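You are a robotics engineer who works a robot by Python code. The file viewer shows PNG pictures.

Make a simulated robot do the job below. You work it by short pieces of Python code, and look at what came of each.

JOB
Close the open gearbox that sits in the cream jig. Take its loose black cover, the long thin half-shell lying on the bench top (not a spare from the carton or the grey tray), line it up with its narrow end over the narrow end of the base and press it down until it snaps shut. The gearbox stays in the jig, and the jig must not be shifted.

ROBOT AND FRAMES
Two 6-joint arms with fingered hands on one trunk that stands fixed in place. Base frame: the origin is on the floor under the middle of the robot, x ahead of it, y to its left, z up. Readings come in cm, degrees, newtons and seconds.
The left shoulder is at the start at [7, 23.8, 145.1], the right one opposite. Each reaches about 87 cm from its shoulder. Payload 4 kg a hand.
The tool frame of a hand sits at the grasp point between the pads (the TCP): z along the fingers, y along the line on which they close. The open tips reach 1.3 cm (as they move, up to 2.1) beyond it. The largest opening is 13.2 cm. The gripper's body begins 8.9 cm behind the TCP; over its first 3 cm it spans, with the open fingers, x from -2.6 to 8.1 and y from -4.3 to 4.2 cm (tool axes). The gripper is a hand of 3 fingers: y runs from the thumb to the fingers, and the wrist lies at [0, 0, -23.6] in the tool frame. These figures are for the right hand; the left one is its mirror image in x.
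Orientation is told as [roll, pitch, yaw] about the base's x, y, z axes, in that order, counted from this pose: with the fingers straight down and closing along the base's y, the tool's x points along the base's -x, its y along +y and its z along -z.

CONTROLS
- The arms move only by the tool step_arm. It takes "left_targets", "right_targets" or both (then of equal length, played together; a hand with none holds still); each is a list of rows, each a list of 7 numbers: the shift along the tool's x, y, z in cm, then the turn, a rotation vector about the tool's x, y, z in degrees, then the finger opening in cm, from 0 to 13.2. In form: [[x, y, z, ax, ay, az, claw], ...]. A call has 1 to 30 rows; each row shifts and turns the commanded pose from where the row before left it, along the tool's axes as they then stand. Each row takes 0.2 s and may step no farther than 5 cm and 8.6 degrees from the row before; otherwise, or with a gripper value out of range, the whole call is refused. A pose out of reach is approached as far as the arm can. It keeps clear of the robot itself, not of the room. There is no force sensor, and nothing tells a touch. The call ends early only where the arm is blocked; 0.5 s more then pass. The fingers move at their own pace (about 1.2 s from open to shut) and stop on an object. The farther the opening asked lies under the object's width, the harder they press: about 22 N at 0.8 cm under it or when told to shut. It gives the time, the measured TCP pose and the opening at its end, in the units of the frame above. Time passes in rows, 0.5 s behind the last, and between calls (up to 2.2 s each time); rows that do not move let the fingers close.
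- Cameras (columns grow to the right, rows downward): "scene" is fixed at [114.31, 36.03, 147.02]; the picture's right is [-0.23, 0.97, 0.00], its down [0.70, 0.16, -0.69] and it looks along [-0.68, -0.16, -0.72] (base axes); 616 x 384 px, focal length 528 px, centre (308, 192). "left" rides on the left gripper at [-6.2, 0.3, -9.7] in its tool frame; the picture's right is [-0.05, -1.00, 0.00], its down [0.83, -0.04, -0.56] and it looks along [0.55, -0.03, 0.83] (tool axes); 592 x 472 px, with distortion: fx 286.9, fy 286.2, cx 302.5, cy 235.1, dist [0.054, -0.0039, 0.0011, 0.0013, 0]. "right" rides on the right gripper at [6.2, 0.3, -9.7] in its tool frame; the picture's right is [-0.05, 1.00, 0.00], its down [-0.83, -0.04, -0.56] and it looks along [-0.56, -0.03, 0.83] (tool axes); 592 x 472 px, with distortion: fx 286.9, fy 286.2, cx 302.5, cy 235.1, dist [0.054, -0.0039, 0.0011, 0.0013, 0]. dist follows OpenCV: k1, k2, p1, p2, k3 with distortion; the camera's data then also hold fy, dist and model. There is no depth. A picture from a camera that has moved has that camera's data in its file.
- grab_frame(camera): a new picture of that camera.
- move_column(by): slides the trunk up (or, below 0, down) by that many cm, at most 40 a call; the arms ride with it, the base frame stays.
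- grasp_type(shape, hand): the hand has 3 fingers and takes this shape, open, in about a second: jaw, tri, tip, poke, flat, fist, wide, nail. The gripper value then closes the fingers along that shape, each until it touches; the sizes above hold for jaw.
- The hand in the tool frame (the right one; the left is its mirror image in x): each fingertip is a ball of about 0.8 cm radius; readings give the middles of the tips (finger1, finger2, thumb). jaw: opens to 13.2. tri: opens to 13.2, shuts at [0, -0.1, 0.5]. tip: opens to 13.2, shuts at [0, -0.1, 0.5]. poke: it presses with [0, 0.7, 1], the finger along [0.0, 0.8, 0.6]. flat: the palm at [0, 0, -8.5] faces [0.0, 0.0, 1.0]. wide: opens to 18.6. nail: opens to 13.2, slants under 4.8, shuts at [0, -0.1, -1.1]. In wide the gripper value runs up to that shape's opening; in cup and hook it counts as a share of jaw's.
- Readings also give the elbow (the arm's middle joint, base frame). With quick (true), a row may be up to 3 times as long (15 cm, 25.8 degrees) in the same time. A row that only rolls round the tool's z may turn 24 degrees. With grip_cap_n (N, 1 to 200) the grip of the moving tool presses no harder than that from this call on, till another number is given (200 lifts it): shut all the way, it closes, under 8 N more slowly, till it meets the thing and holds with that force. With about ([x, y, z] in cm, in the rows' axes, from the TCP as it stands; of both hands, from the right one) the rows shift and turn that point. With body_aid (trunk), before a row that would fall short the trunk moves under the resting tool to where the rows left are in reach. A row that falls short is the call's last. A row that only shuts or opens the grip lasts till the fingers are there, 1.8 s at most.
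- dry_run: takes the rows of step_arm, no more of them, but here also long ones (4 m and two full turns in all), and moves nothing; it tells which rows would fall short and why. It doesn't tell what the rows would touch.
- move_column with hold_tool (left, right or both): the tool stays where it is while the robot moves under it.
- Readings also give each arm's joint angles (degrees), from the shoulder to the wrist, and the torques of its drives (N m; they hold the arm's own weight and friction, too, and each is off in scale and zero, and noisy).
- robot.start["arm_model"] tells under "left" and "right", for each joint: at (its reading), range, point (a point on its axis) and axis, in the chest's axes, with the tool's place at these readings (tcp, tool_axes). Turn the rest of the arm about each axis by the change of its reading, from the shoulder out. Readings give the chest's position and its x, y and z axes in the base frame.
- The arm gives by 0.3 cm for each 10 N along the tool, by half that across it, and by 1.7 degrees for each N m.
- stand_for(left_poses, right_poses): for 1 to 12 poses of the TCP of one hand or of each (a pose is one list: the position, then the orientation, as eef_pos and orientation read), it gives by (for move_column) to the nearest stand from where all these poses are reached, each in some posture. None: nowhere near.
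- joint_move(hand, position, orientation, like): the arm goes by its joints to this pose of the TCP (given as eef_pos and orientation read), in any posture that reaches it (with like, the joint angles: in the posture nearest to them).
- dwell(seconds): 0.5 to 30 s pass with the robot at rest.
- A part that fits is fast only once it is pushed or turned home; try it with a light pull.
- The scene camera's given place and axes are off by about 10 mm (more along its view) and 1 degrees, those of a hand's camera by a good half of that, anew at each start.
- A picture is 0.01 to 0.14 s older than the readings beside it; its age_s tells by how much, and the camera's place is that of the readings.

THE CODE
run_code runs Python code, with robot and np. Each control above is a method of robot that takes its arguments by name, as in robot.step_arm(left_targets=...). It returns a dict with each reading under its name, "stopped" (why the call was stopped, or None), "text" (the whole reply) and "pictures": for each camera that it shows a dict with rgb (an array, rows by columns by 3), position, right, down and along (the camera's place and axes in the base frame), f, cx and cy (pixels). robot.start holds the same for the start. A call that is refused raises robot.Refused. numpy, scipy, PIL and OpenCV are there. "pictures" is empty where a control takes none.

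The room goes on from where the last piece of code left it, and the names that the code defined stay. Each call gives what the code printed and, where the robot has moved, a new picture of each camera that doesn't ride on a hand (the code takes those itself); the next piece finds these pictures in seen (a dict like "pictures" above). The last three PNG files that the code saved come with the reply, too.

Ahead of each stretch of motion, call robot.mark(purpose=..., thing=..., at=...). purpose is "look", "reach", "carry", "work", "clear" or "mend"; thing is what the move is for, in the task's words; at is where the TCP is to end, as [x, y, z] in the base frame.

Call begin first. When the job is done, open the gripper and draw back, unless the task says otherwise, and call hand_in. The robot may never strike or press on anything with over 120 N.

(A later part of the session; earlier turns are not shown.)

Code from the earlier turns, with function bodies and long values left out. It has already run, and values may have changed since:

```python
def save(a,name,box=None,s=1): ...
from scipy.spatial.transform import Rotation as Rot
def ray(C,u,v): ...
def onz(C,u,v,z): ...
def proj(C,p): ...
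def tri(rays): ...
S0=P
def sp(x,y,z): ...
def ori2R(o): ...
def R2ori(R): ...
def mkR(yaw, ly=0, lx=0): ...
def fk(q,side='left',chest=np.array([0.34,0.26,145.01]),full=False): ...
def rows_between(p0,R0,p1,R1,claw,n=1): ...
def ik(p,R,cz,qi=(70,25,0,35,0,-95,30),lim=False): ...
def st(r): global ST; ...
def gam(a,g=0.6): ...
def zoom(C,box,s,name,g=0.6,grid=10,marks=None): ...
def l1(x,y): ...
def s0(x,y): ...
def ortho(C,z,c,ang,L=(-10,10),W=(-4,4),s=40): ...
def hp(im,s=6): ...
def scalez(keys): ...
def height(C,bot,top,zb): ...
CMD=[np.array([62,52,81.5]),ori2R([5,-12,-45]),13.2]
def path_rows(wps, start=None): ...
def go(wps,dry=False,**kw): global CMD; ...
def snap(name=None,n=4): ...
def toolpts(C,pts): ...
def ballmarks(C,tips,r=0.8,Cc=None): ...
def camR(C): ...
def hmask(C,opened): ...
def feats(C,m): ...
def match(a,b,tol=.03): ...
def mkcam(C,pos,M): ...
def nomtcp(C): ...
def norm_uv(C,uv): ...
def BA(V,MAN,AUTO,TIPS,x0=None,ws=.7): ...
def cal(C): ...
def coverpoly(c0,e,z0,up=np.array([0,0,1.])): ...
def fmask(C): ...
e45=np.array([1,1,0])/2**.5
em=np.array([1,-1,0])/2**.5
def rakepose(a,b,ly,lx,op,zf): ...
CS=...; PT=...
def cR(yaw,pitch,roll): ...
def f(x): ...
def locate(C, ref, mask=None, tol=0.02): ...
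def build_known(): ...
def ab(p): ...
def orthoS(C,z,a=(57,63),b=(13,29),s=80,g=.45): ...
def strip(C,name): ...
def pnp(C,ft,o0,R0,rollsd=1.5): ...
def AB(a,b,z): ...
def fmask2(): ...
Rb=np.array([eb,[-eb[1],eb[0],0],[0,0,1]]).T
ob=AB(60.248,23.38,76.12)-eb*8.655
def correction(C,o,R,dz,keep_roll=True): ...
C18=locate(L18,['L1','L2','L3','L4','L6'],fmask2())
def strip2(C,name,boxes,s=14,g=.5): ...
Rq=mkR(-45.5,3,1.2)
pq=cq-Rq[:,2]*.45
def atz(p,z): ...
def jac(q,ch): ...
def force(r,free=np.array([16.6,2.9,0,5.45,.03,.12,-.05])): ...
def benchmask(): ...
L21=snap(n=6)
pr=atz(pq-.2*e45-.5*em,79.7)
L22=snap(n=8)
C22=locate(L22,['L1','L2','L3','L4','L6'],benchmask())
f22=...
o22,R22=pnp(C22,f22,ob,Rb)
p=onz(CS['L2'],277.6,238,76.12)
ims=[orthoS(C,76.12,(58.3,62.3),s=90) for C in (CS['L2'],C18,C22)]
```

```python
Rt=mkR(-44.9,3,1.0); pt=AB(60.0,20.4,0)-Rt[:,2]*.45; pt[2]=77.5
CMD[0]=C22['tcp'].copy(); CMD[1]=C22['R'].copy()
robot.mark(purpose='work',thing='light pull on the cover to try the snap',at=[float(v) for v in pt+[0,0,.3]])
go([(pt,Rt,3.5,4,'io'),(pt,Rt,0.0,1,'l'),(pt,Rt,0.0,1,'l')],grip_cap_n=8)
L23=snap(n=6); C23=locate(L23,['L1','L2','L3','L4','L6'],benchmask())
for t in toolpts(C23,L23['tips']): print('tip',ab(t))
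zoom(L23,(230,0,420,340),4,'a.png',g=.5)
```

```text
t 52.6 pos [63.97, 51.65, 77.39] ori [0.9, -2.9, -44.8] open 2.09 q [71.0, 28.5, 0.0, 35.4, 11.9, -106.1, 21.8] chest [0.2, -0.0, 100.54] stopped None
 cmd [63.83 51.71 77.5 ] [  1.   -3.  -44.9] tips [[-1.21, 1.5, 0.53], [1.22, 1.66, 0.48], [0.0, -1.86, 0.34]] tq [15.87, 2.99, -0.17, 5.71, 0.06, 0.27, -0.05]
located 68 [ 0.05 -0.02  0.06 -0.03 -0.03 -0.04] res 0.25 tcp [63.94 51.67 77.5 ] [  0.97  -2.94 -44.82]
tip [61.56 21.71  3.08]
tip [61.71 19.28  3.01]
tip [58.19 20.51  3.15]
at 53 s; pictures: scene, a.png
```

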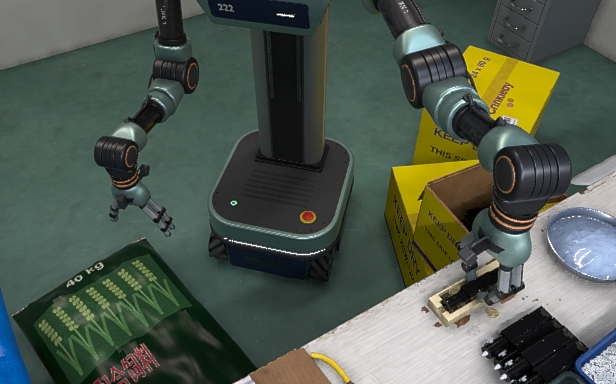

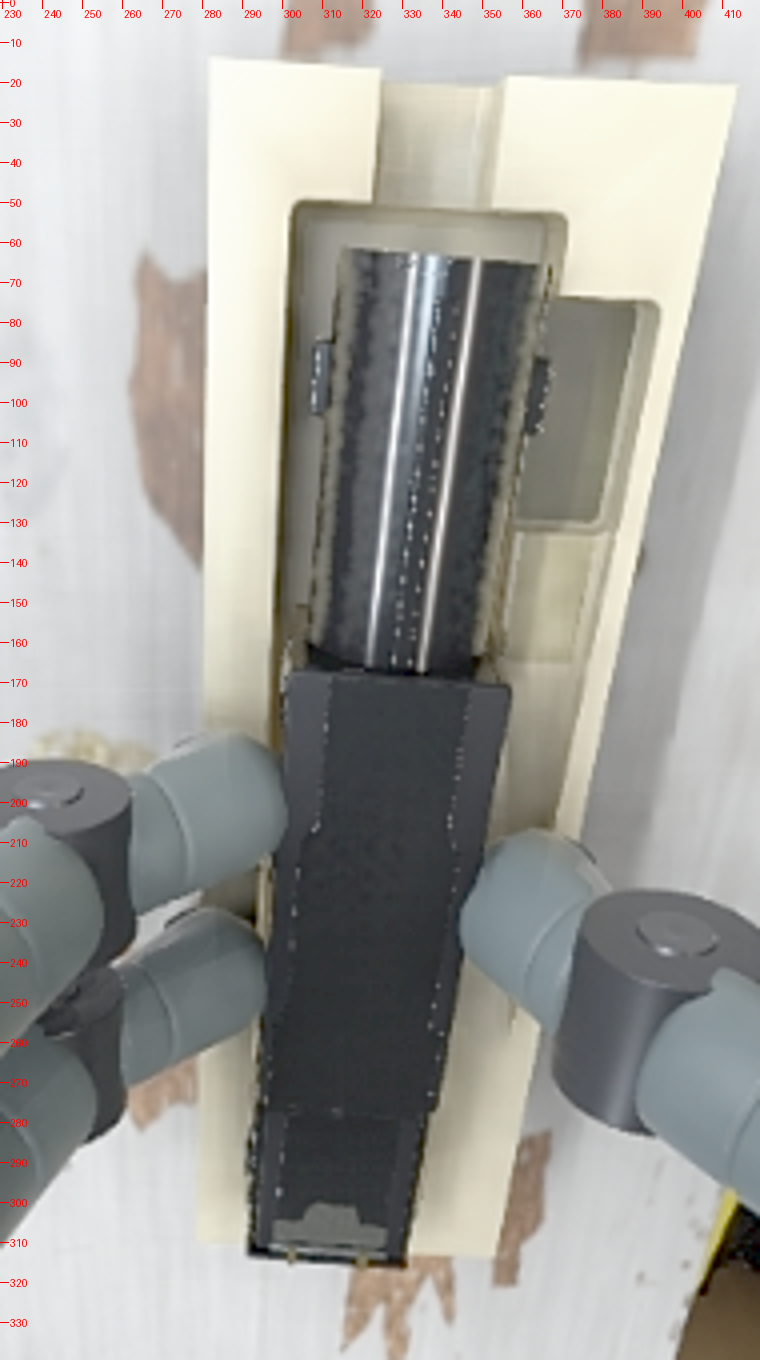

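```python
strip2(L23,'b.png',[(298,55,373,115),(290,157,365,180)]); strip2(L23,'c.png',[(272,265,362,325)],s=12)
for n,uv,z in [('j2',(281.5,13.4),75.98),('j1',(413.9,20.6),75.98),('j4',(353.3,313.4),75.98),('j3',(278.3,309.5),75.98)]: print(n,ab(onz(C23,*uv,z)),ab(PT[n]))
ims=[orthoS(C,76.12,(58.3,62.3),s=90) for C in (C22,C23)]
save(np.vstack(ims),'a.png')
```

```text
j2 [61.95 28.21  2.  ] [62.23 28.25  1.98]
j1 [57.35 28.19  2.  ] [57.64 28.22  2.02]
j4 [57.38 13.8   2.  ] [57.78 13.8   1.99]
j3 [61.99 13.82  2.  ] [62.33 13.91  2.07]
at 53 s; pictures: b.png, c.png, a.png
```

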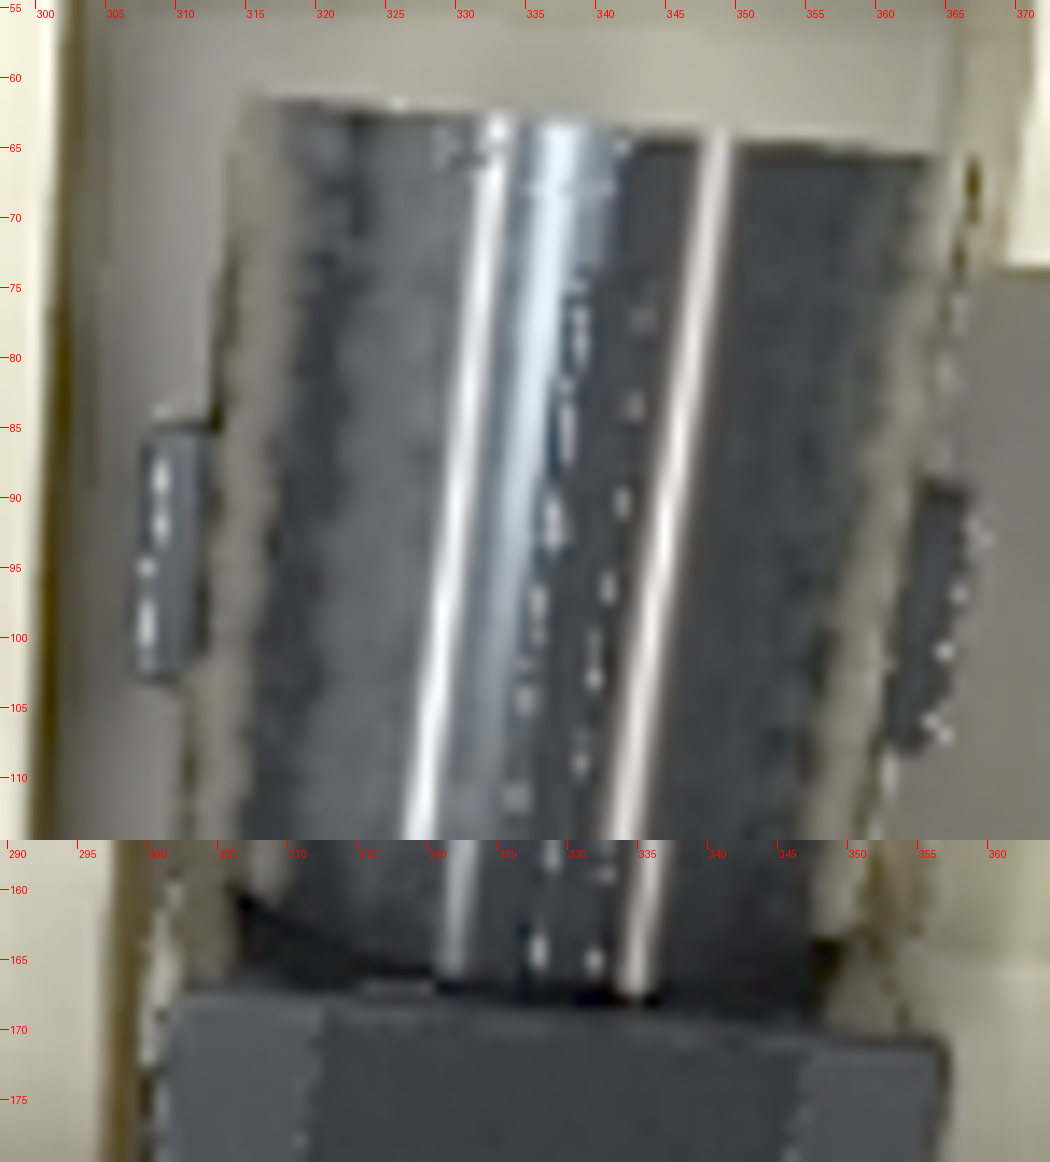

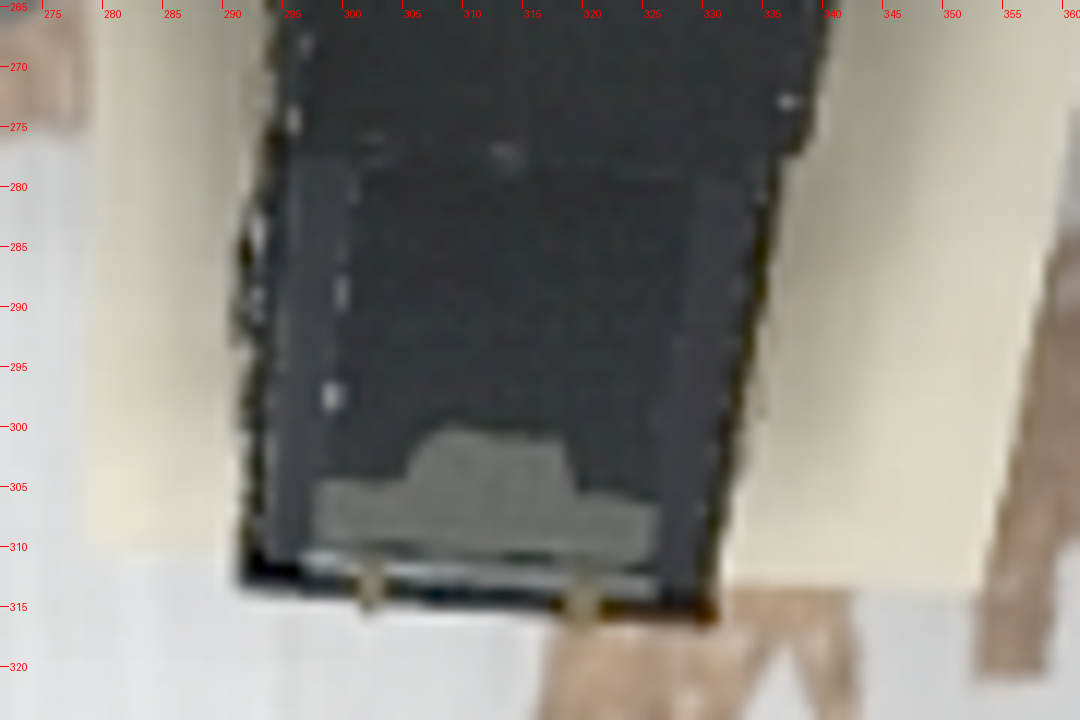

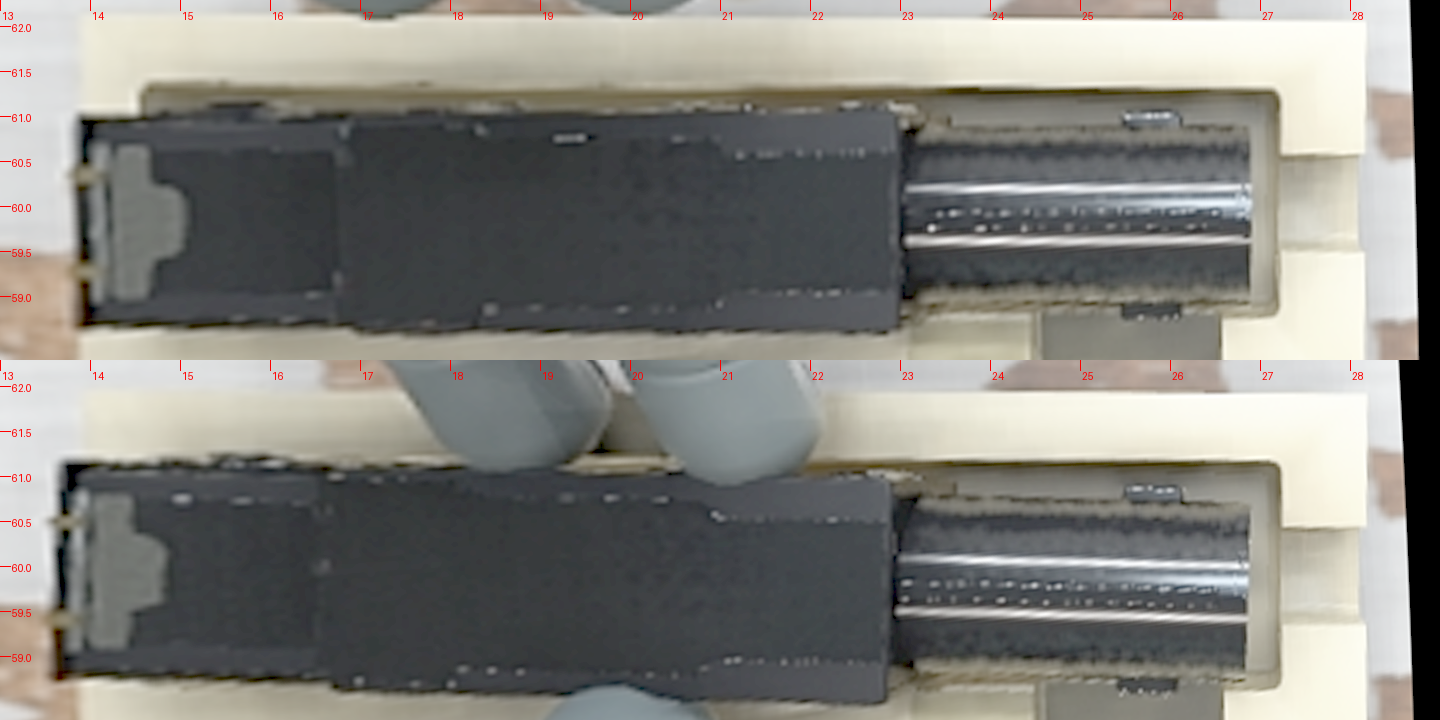

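```python
Rt2=Rot.from_euler('z',1.1,degrees=True).as_matrix()@CMD[1]; pt2=CMD[0]+.08*e45+[0,0,.38]
go([(pt2,Rt2,0.0,3,'io')])
L24=snap(n=6); C24=locate(L24,['L1','L2','L3','L4','L6'],benchmask())
zoom(L24,(230,0,420,340),4,'a.png',g=.5); strip2(L24,'b.png',[(298,55,373,115),(290,157,365,180)]); strip2(L24,'c.png',[(272,265,362,325)],s=12)
```

```text
t 53.4 pos [64.04, 51.61, 77.83] ori [0.9, -2.9, -43.9] open 2.1 q [72.1, 28.3, 0.0, 34.0, 11.3, -105.9, 22.4] chest [0.21, 0.01, 100.54] stopped None
 cmd [63.89 51.77 77.88] [  1.   -3.  -43.8] tips [[-1.21, 1.5, 0.53], [1.22, 1.66, 0.48], [0.0, -1.86, 0.34]] tq [16.61, 2.59, 0.14, 5.69, -0.01, 0.17, -0.03]
located 64 [ 0.02  0.04 -0.08 -0.02 -0.02 -0.24] res 0.21 tcp [64.02 51.7  77.72] [  0.84  -2.93 -44.15]
at 53 s; pictures: scene, a.png, b.png, c.png
```

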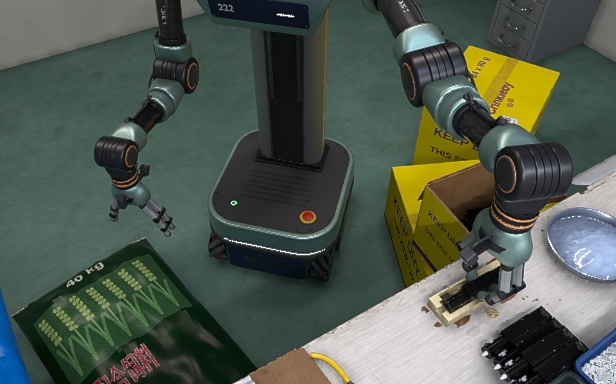

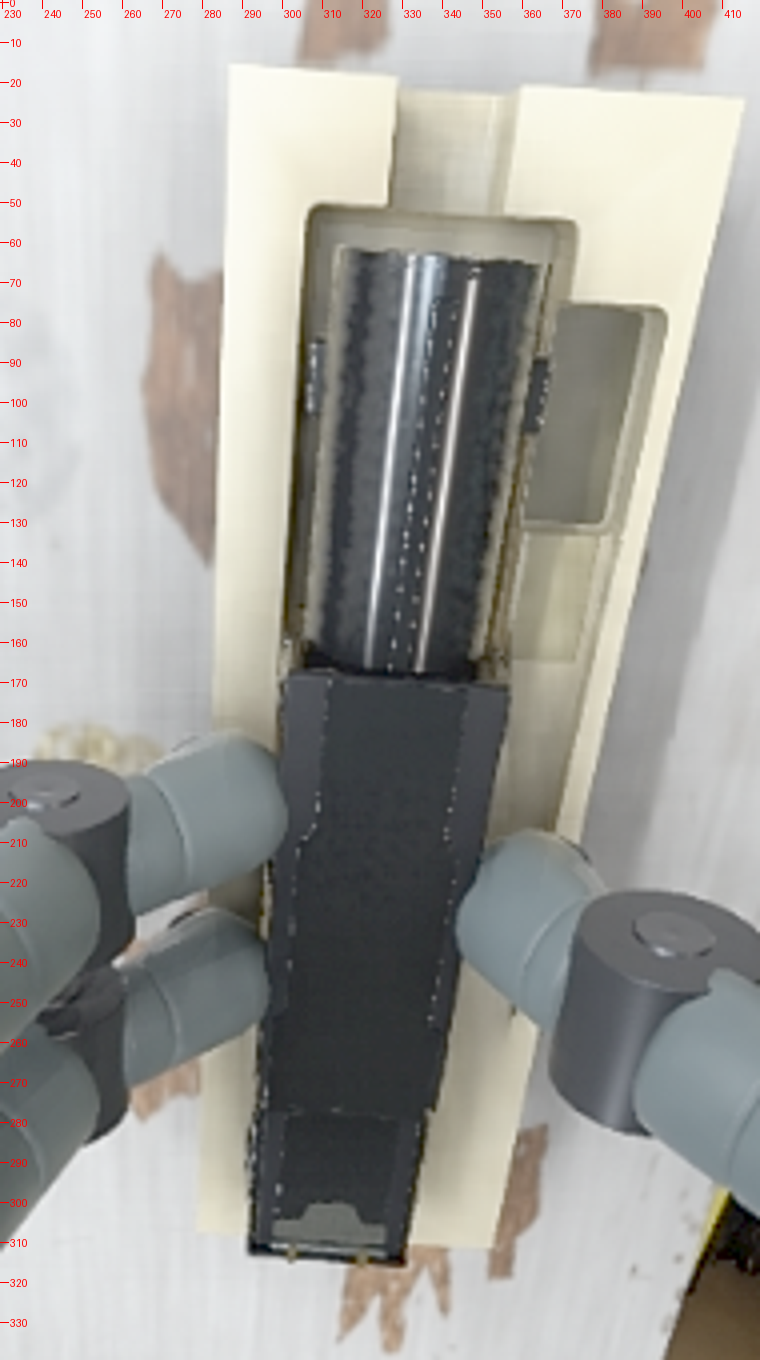

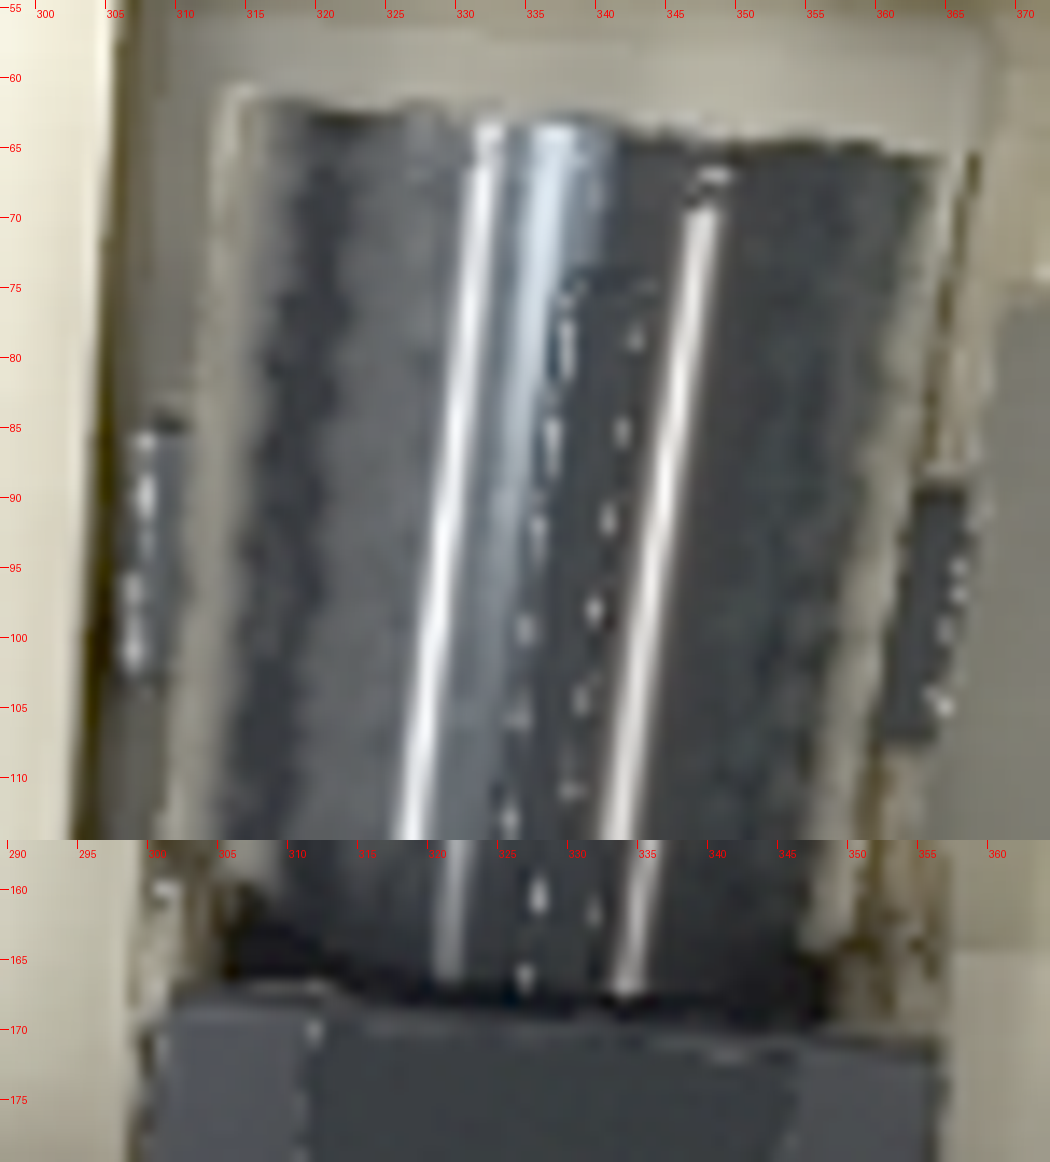

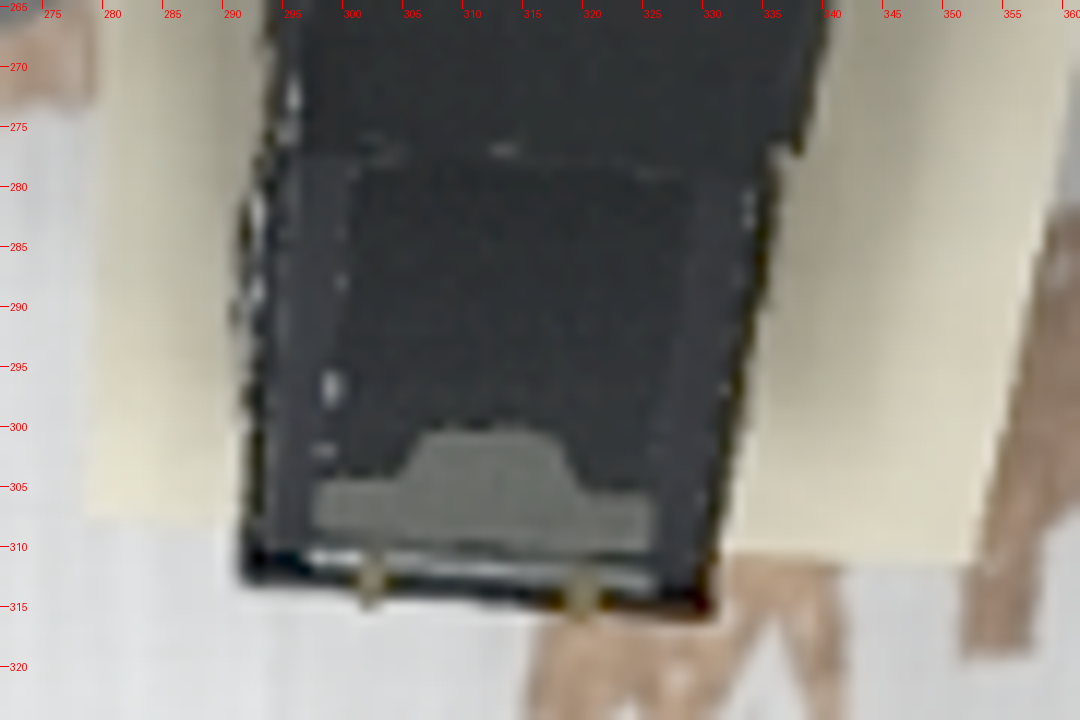

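```python
for n,uv,z in [('j2',(286.6,15.1),75.98),('j1',(415.6,24),75.98),('j4',(352.7,311.3),75.98),('j3',(278.3,307.2),75.98)]: print(n,ab(onz(C24,*uv,z)),ab(PT[n]))
f24={'nL':(313.5,61.2),'nR':(366,65.6),'nT':(340,64),'sL':(301,168),'sR':(356.5,171),'wL':(291.3,313.3),'wR':(331.2,316.2),'pl':(312.3,300.2),'p1':(302.3,312.7),'p2':(320,314.2)}
o24,R24=pnp(C24,f24,ob,Rb)
f23={'nL':(314.3,61.2),'nR':(366.3,65.8),'nT':(340.5,64),'sL':(301.7,167.8),'sR':(356.9,170.7),'wL':(291.2,313.6),'wR':(331.2,316.6),'pl':(312.4,300.4),'p1':(302.3,313.3),'p2':(320,314.7)}
o23,R23=pnp(C23,f23,ob,Rb)
force(ST)
```

```text
j2 [61.95 28.2   2.  ] [62.23 28.25  1.98]
j1 [57.36 28.19  2.  ] [57.64 28.22  2.02]
j4 [57.37 13.81  2.  ] [57.78 13.8   1.99]
j3 [62.  13.8  2. ] [62.33 13.91  2.07]
pnp res 0.81 ypr [-45.47  -0.41  -0.76] sd [0.01 0.01 0.01 0.43 0.15 0.05]
  s 0 [60.03 14.67  2.32]
  s 8.5 [59.97 23.17  2.38]
  s 12.15 [59.94 26.82  2.41]
pnp res 0.88 ypr [-46.27  -0.01  -0.44] sd [0.01 0.01 0.01 0.43 0.15 0.05]
  s 0 [60.04 14.63  2.13]
  s 8.5 [59.85 23.13  2.13]
  s 12.15 [59.77 26.78  2.13]
on hand [-0.24  0.01 -0.2  -0.03 -0.01 -0.01] a,b -0.1633643974698335 -0.1757095617480266 sd [0.58 0.51 0.68]
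at 53 s; pictures: none, as the robot has not moved
```

```python
pt3=CMD[0]+.46*e45
robot.mark(purpose='mend',thing='jig back to its place, gearbox down in it',at=[float(v) for v in pt3-[0,0,.42]])
go([(pt3-[0,0,.08],CMD[1],0.0,3,'io'),(pt3-[0,0,.44],CMD[1],0.0,2,'io')])
force(ST)
L25=snap(n=6); C25=locate(L25,['L1','L2','L3','L4','L6'],benchmask())
ims=[orthoS(C,75.98,(56.8,62.8),(13,29),s=85,g=.9) for C in (CS['L2'],C25)]
save(np.vstack(ims),'a.png')
o25,R25=pnp(C25,f24,ob,Rb)
```

```text
t 55.2 pos [64.41, 51.95, 77.41] ori [0.9, -2.9, -44.0] open 2.1 q [73.4, 28.2, 0.0, 31.0, 10.6, -104.1, 21.7] chest [0.2, -0.0, 100.54] stopped None
 cmd [64.21 52.09 77.44] [  1.   -3.  -43.8] tips [[-1.21, 1.5, 0.53], [1.22, 1.66, 0.48], [0.0, -1.86, 0.34]] tq [14.83, 3.38, -0.03, 5.04, 0.01, -0.03, -0.12]
on hand [ 0.7  -0.15  1.92  0.03  0.02  0.04] a,b 0.3900648366691442 0.6006919579991815 sd [0.58 0.51 0.68]
located 72 [-0.1  -0.05  0.09 -0.02  0.    0.01] res 0.22 tcp [64.26 51.95 77.47] [  0.83  -2.91 -43.96]
pnp res 0.81 ypr [-45.28  -0.4   -0.76] sd [0.01 0.01 0.01 0.43 0.15 0.05]
  s 0 [60.37 14.67  2.06]
  s 8.5 [60.32 23.17  2.12]
  s 12.15 [60.31 26.82  2.15]
at 55 s; pictures: scene, a.png
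```

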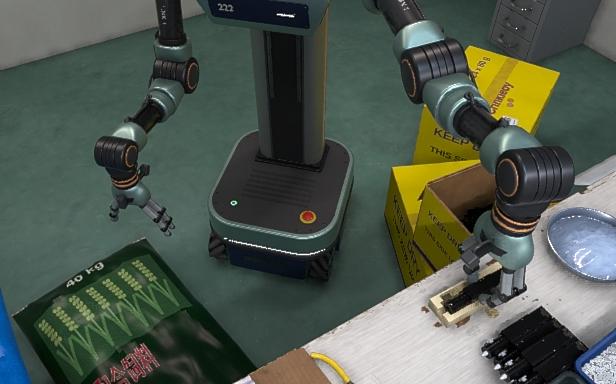

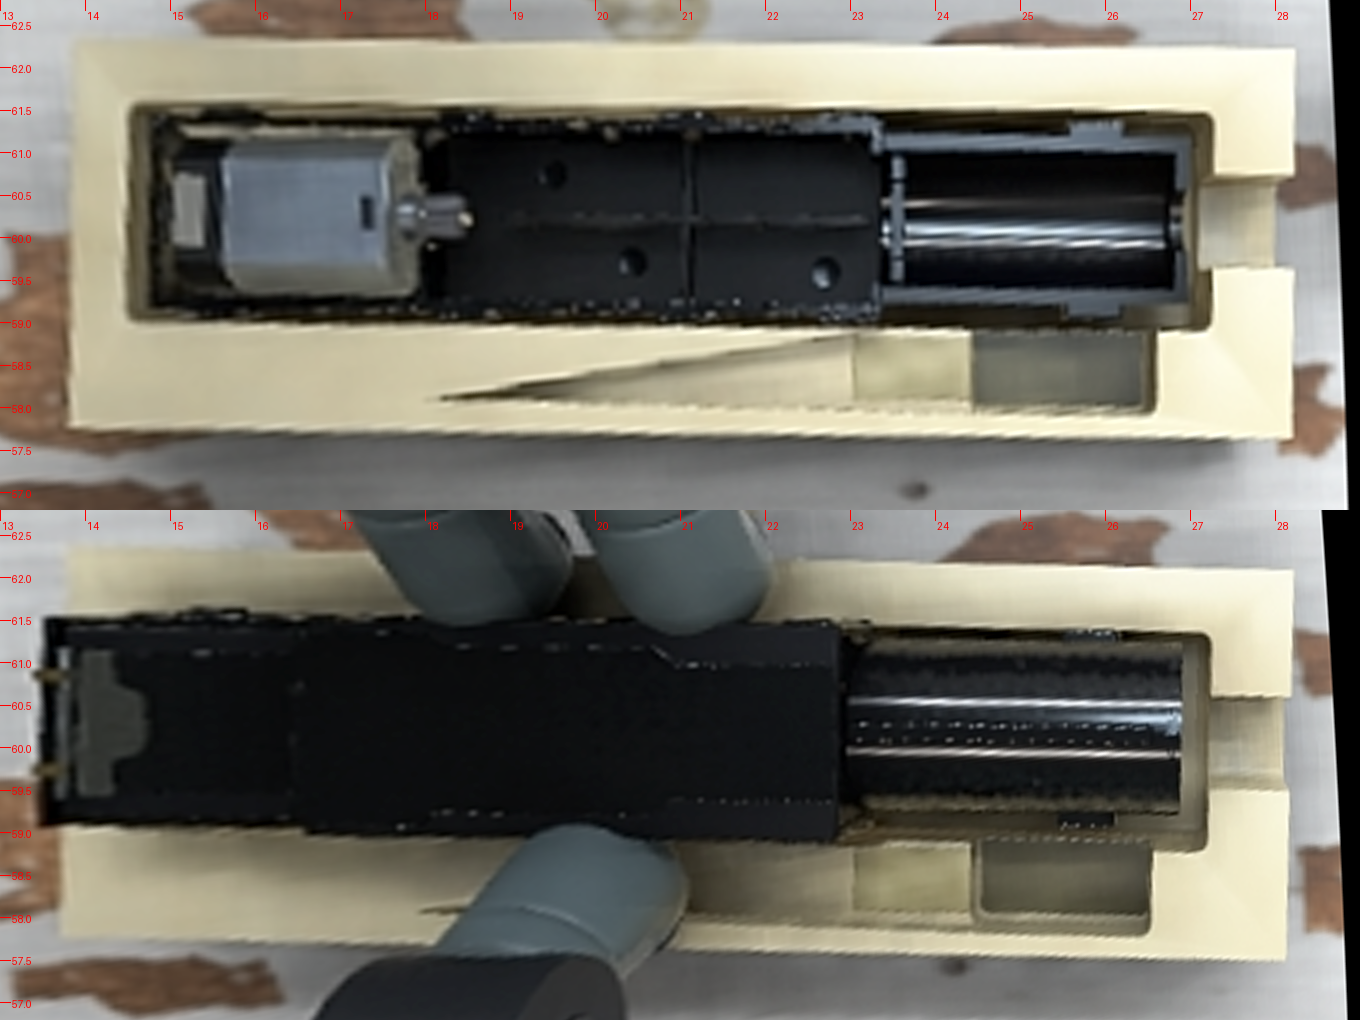

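```python
pS=CMD[0].copy(); pe=pS+[0,0,3.2]
print(ik(pe,CMD[1],100.5))
robot.mark(purpose='clear',thing='closed gearbox',at=[float(pe[0]),float(pe[1]),float(pe[2]+14)])
go([(pS+[0,0,.08],CMD[1],3.5,1,'l'),(pS+[0,0,.08],CMD[1],4.0,1,'l'),(pe,CMD[1],8.0,5,'io')])
L26=snap(n=6); C26=locate(L26,['L1','L2','L3','L4','L6'],hmask(L26,True)&benchmask())
r=st(robot.move_column(by=14))
L27=snap('l27.png',n=4)
ims=[orthoS(C,75.98,(56.8,62.8),(13,29),s=85,g=.6) for C in (CS['L2'],C26)]
save(np.vstack(ims),'a.png')
Sf=np.mean([robot.grab_frame(camera='scene')['pictures']['scene']['rgb'] for i in range(4)],0).astype(np.uint8)
save(np.hstack([gam(S0['rgb'],.7)[230:384,350:616],gam(Sf,.7)[230:384,350:616]]),'b.png',s=3)
```

```text
(array([  76.97,   28.2 ,    0.  ,   29.76,    9.02, -106.22,   21.42]), 5.28458348533847e-13)
t 57.8 pos [64.45, 51.95, 80.49] ori [0.9, -2.9, -44.0] open 7.82 q [77.7, 28.0, 0.0, 28.9, 8.6, -105.9, 21.2] chest [0.22, -0.0, 100.54] stopped None
 cmd [64.21 52.09 80.64] [  1.   -3.  -43.8] tips [[-1.14, 4.74, 0.62], [1.2, 4.72, 0.55], [-0.02, -4.83, 0.44]] tq [16.54, 1.86, -0.12, 5.77, -0.03, 0.05, -0.04]
located 85 [ 0.    0.03 -0.01 -0.02 -0.05  0.05] res 0.14 tcp [64.38 51.99 80.48] [  0.83  -2.99 -43.96]
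t 60.0 pos [64.44, 52.01, 94.41] ori [0.9, -2.9, -43.8] open 7.83 q [77.7, 28.0, 0.0, 29.0, 8.6, -106.0, 21.2] chest [0.33, 0.03, 114.41] stopped None
at 60 s; pictures: scene, l27.png, a.png, b.png
```

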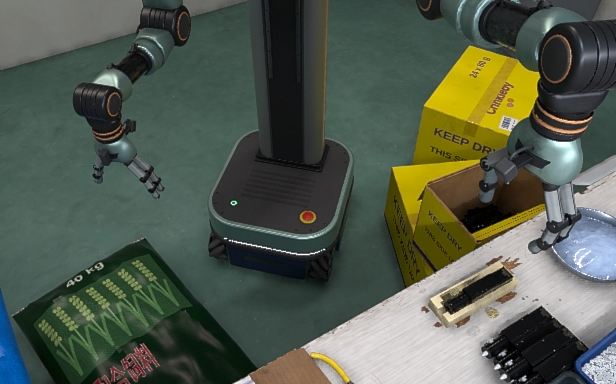

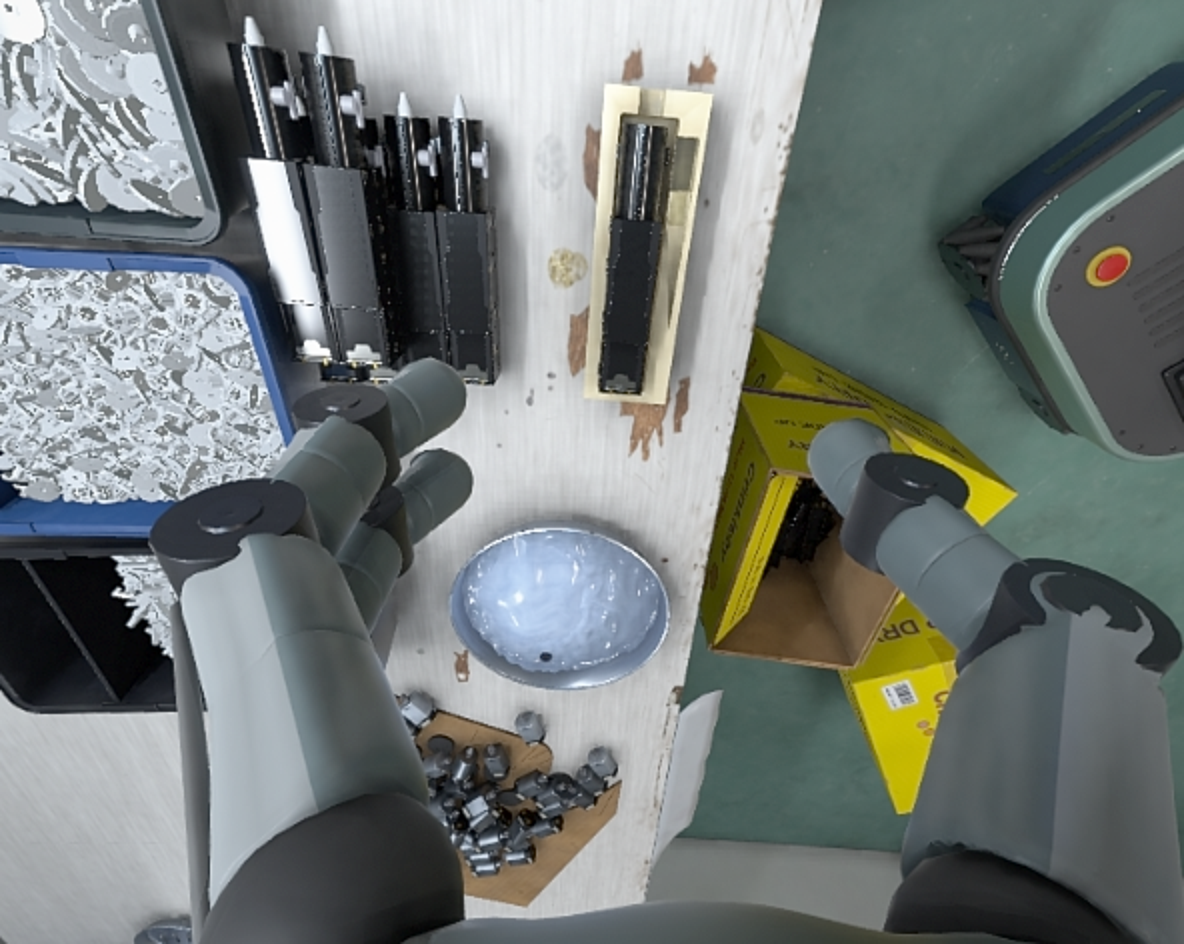

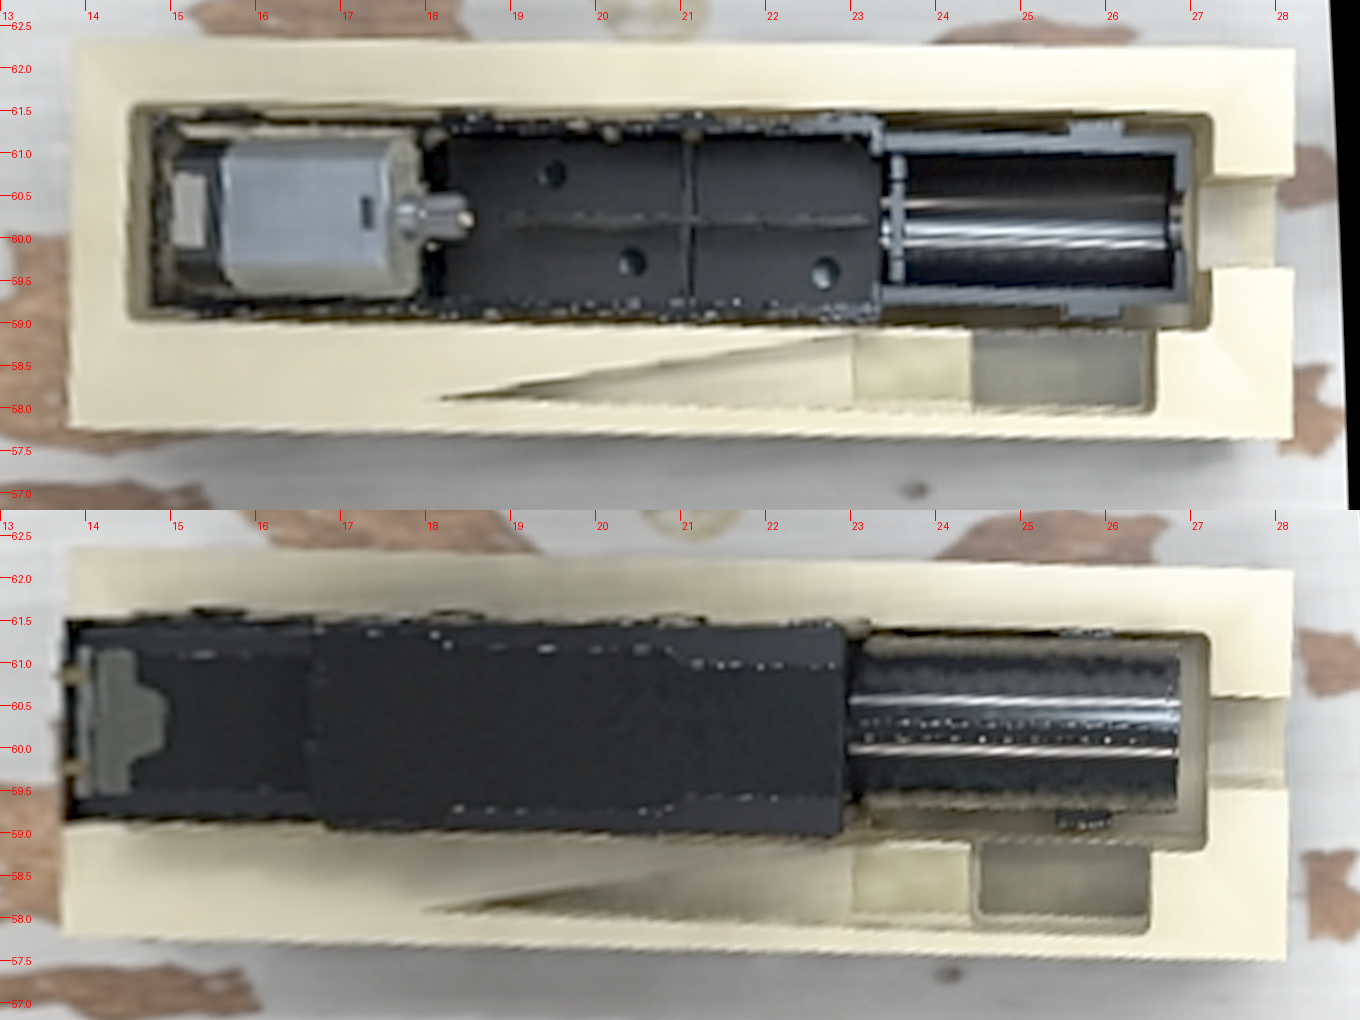

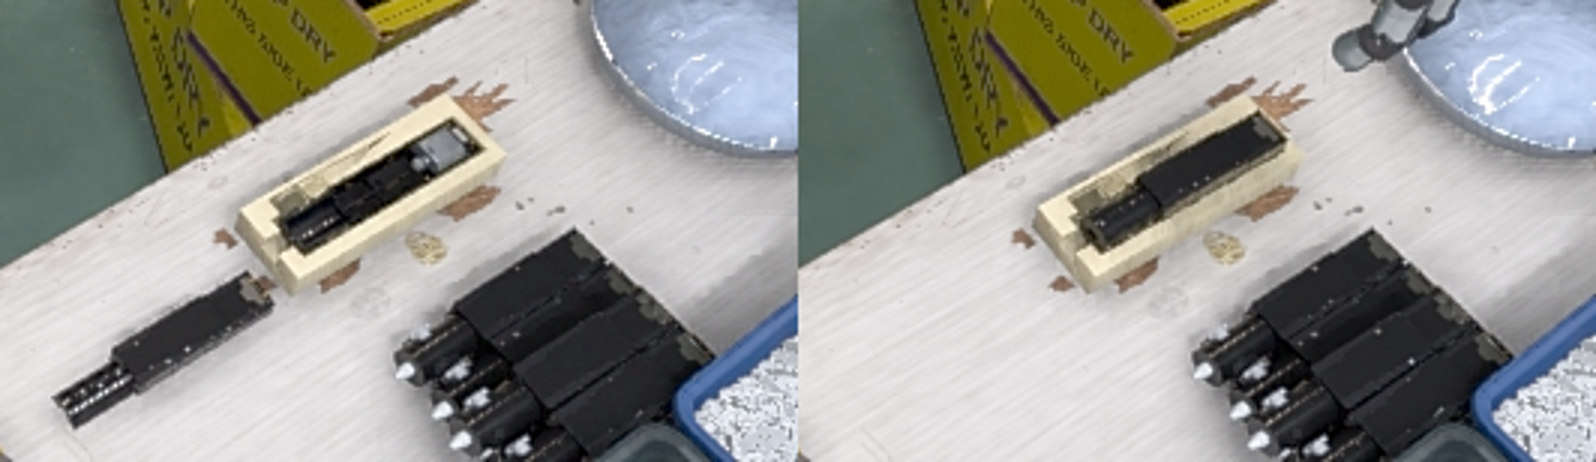

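Request:
hand_in()

```text
Handed in.
```

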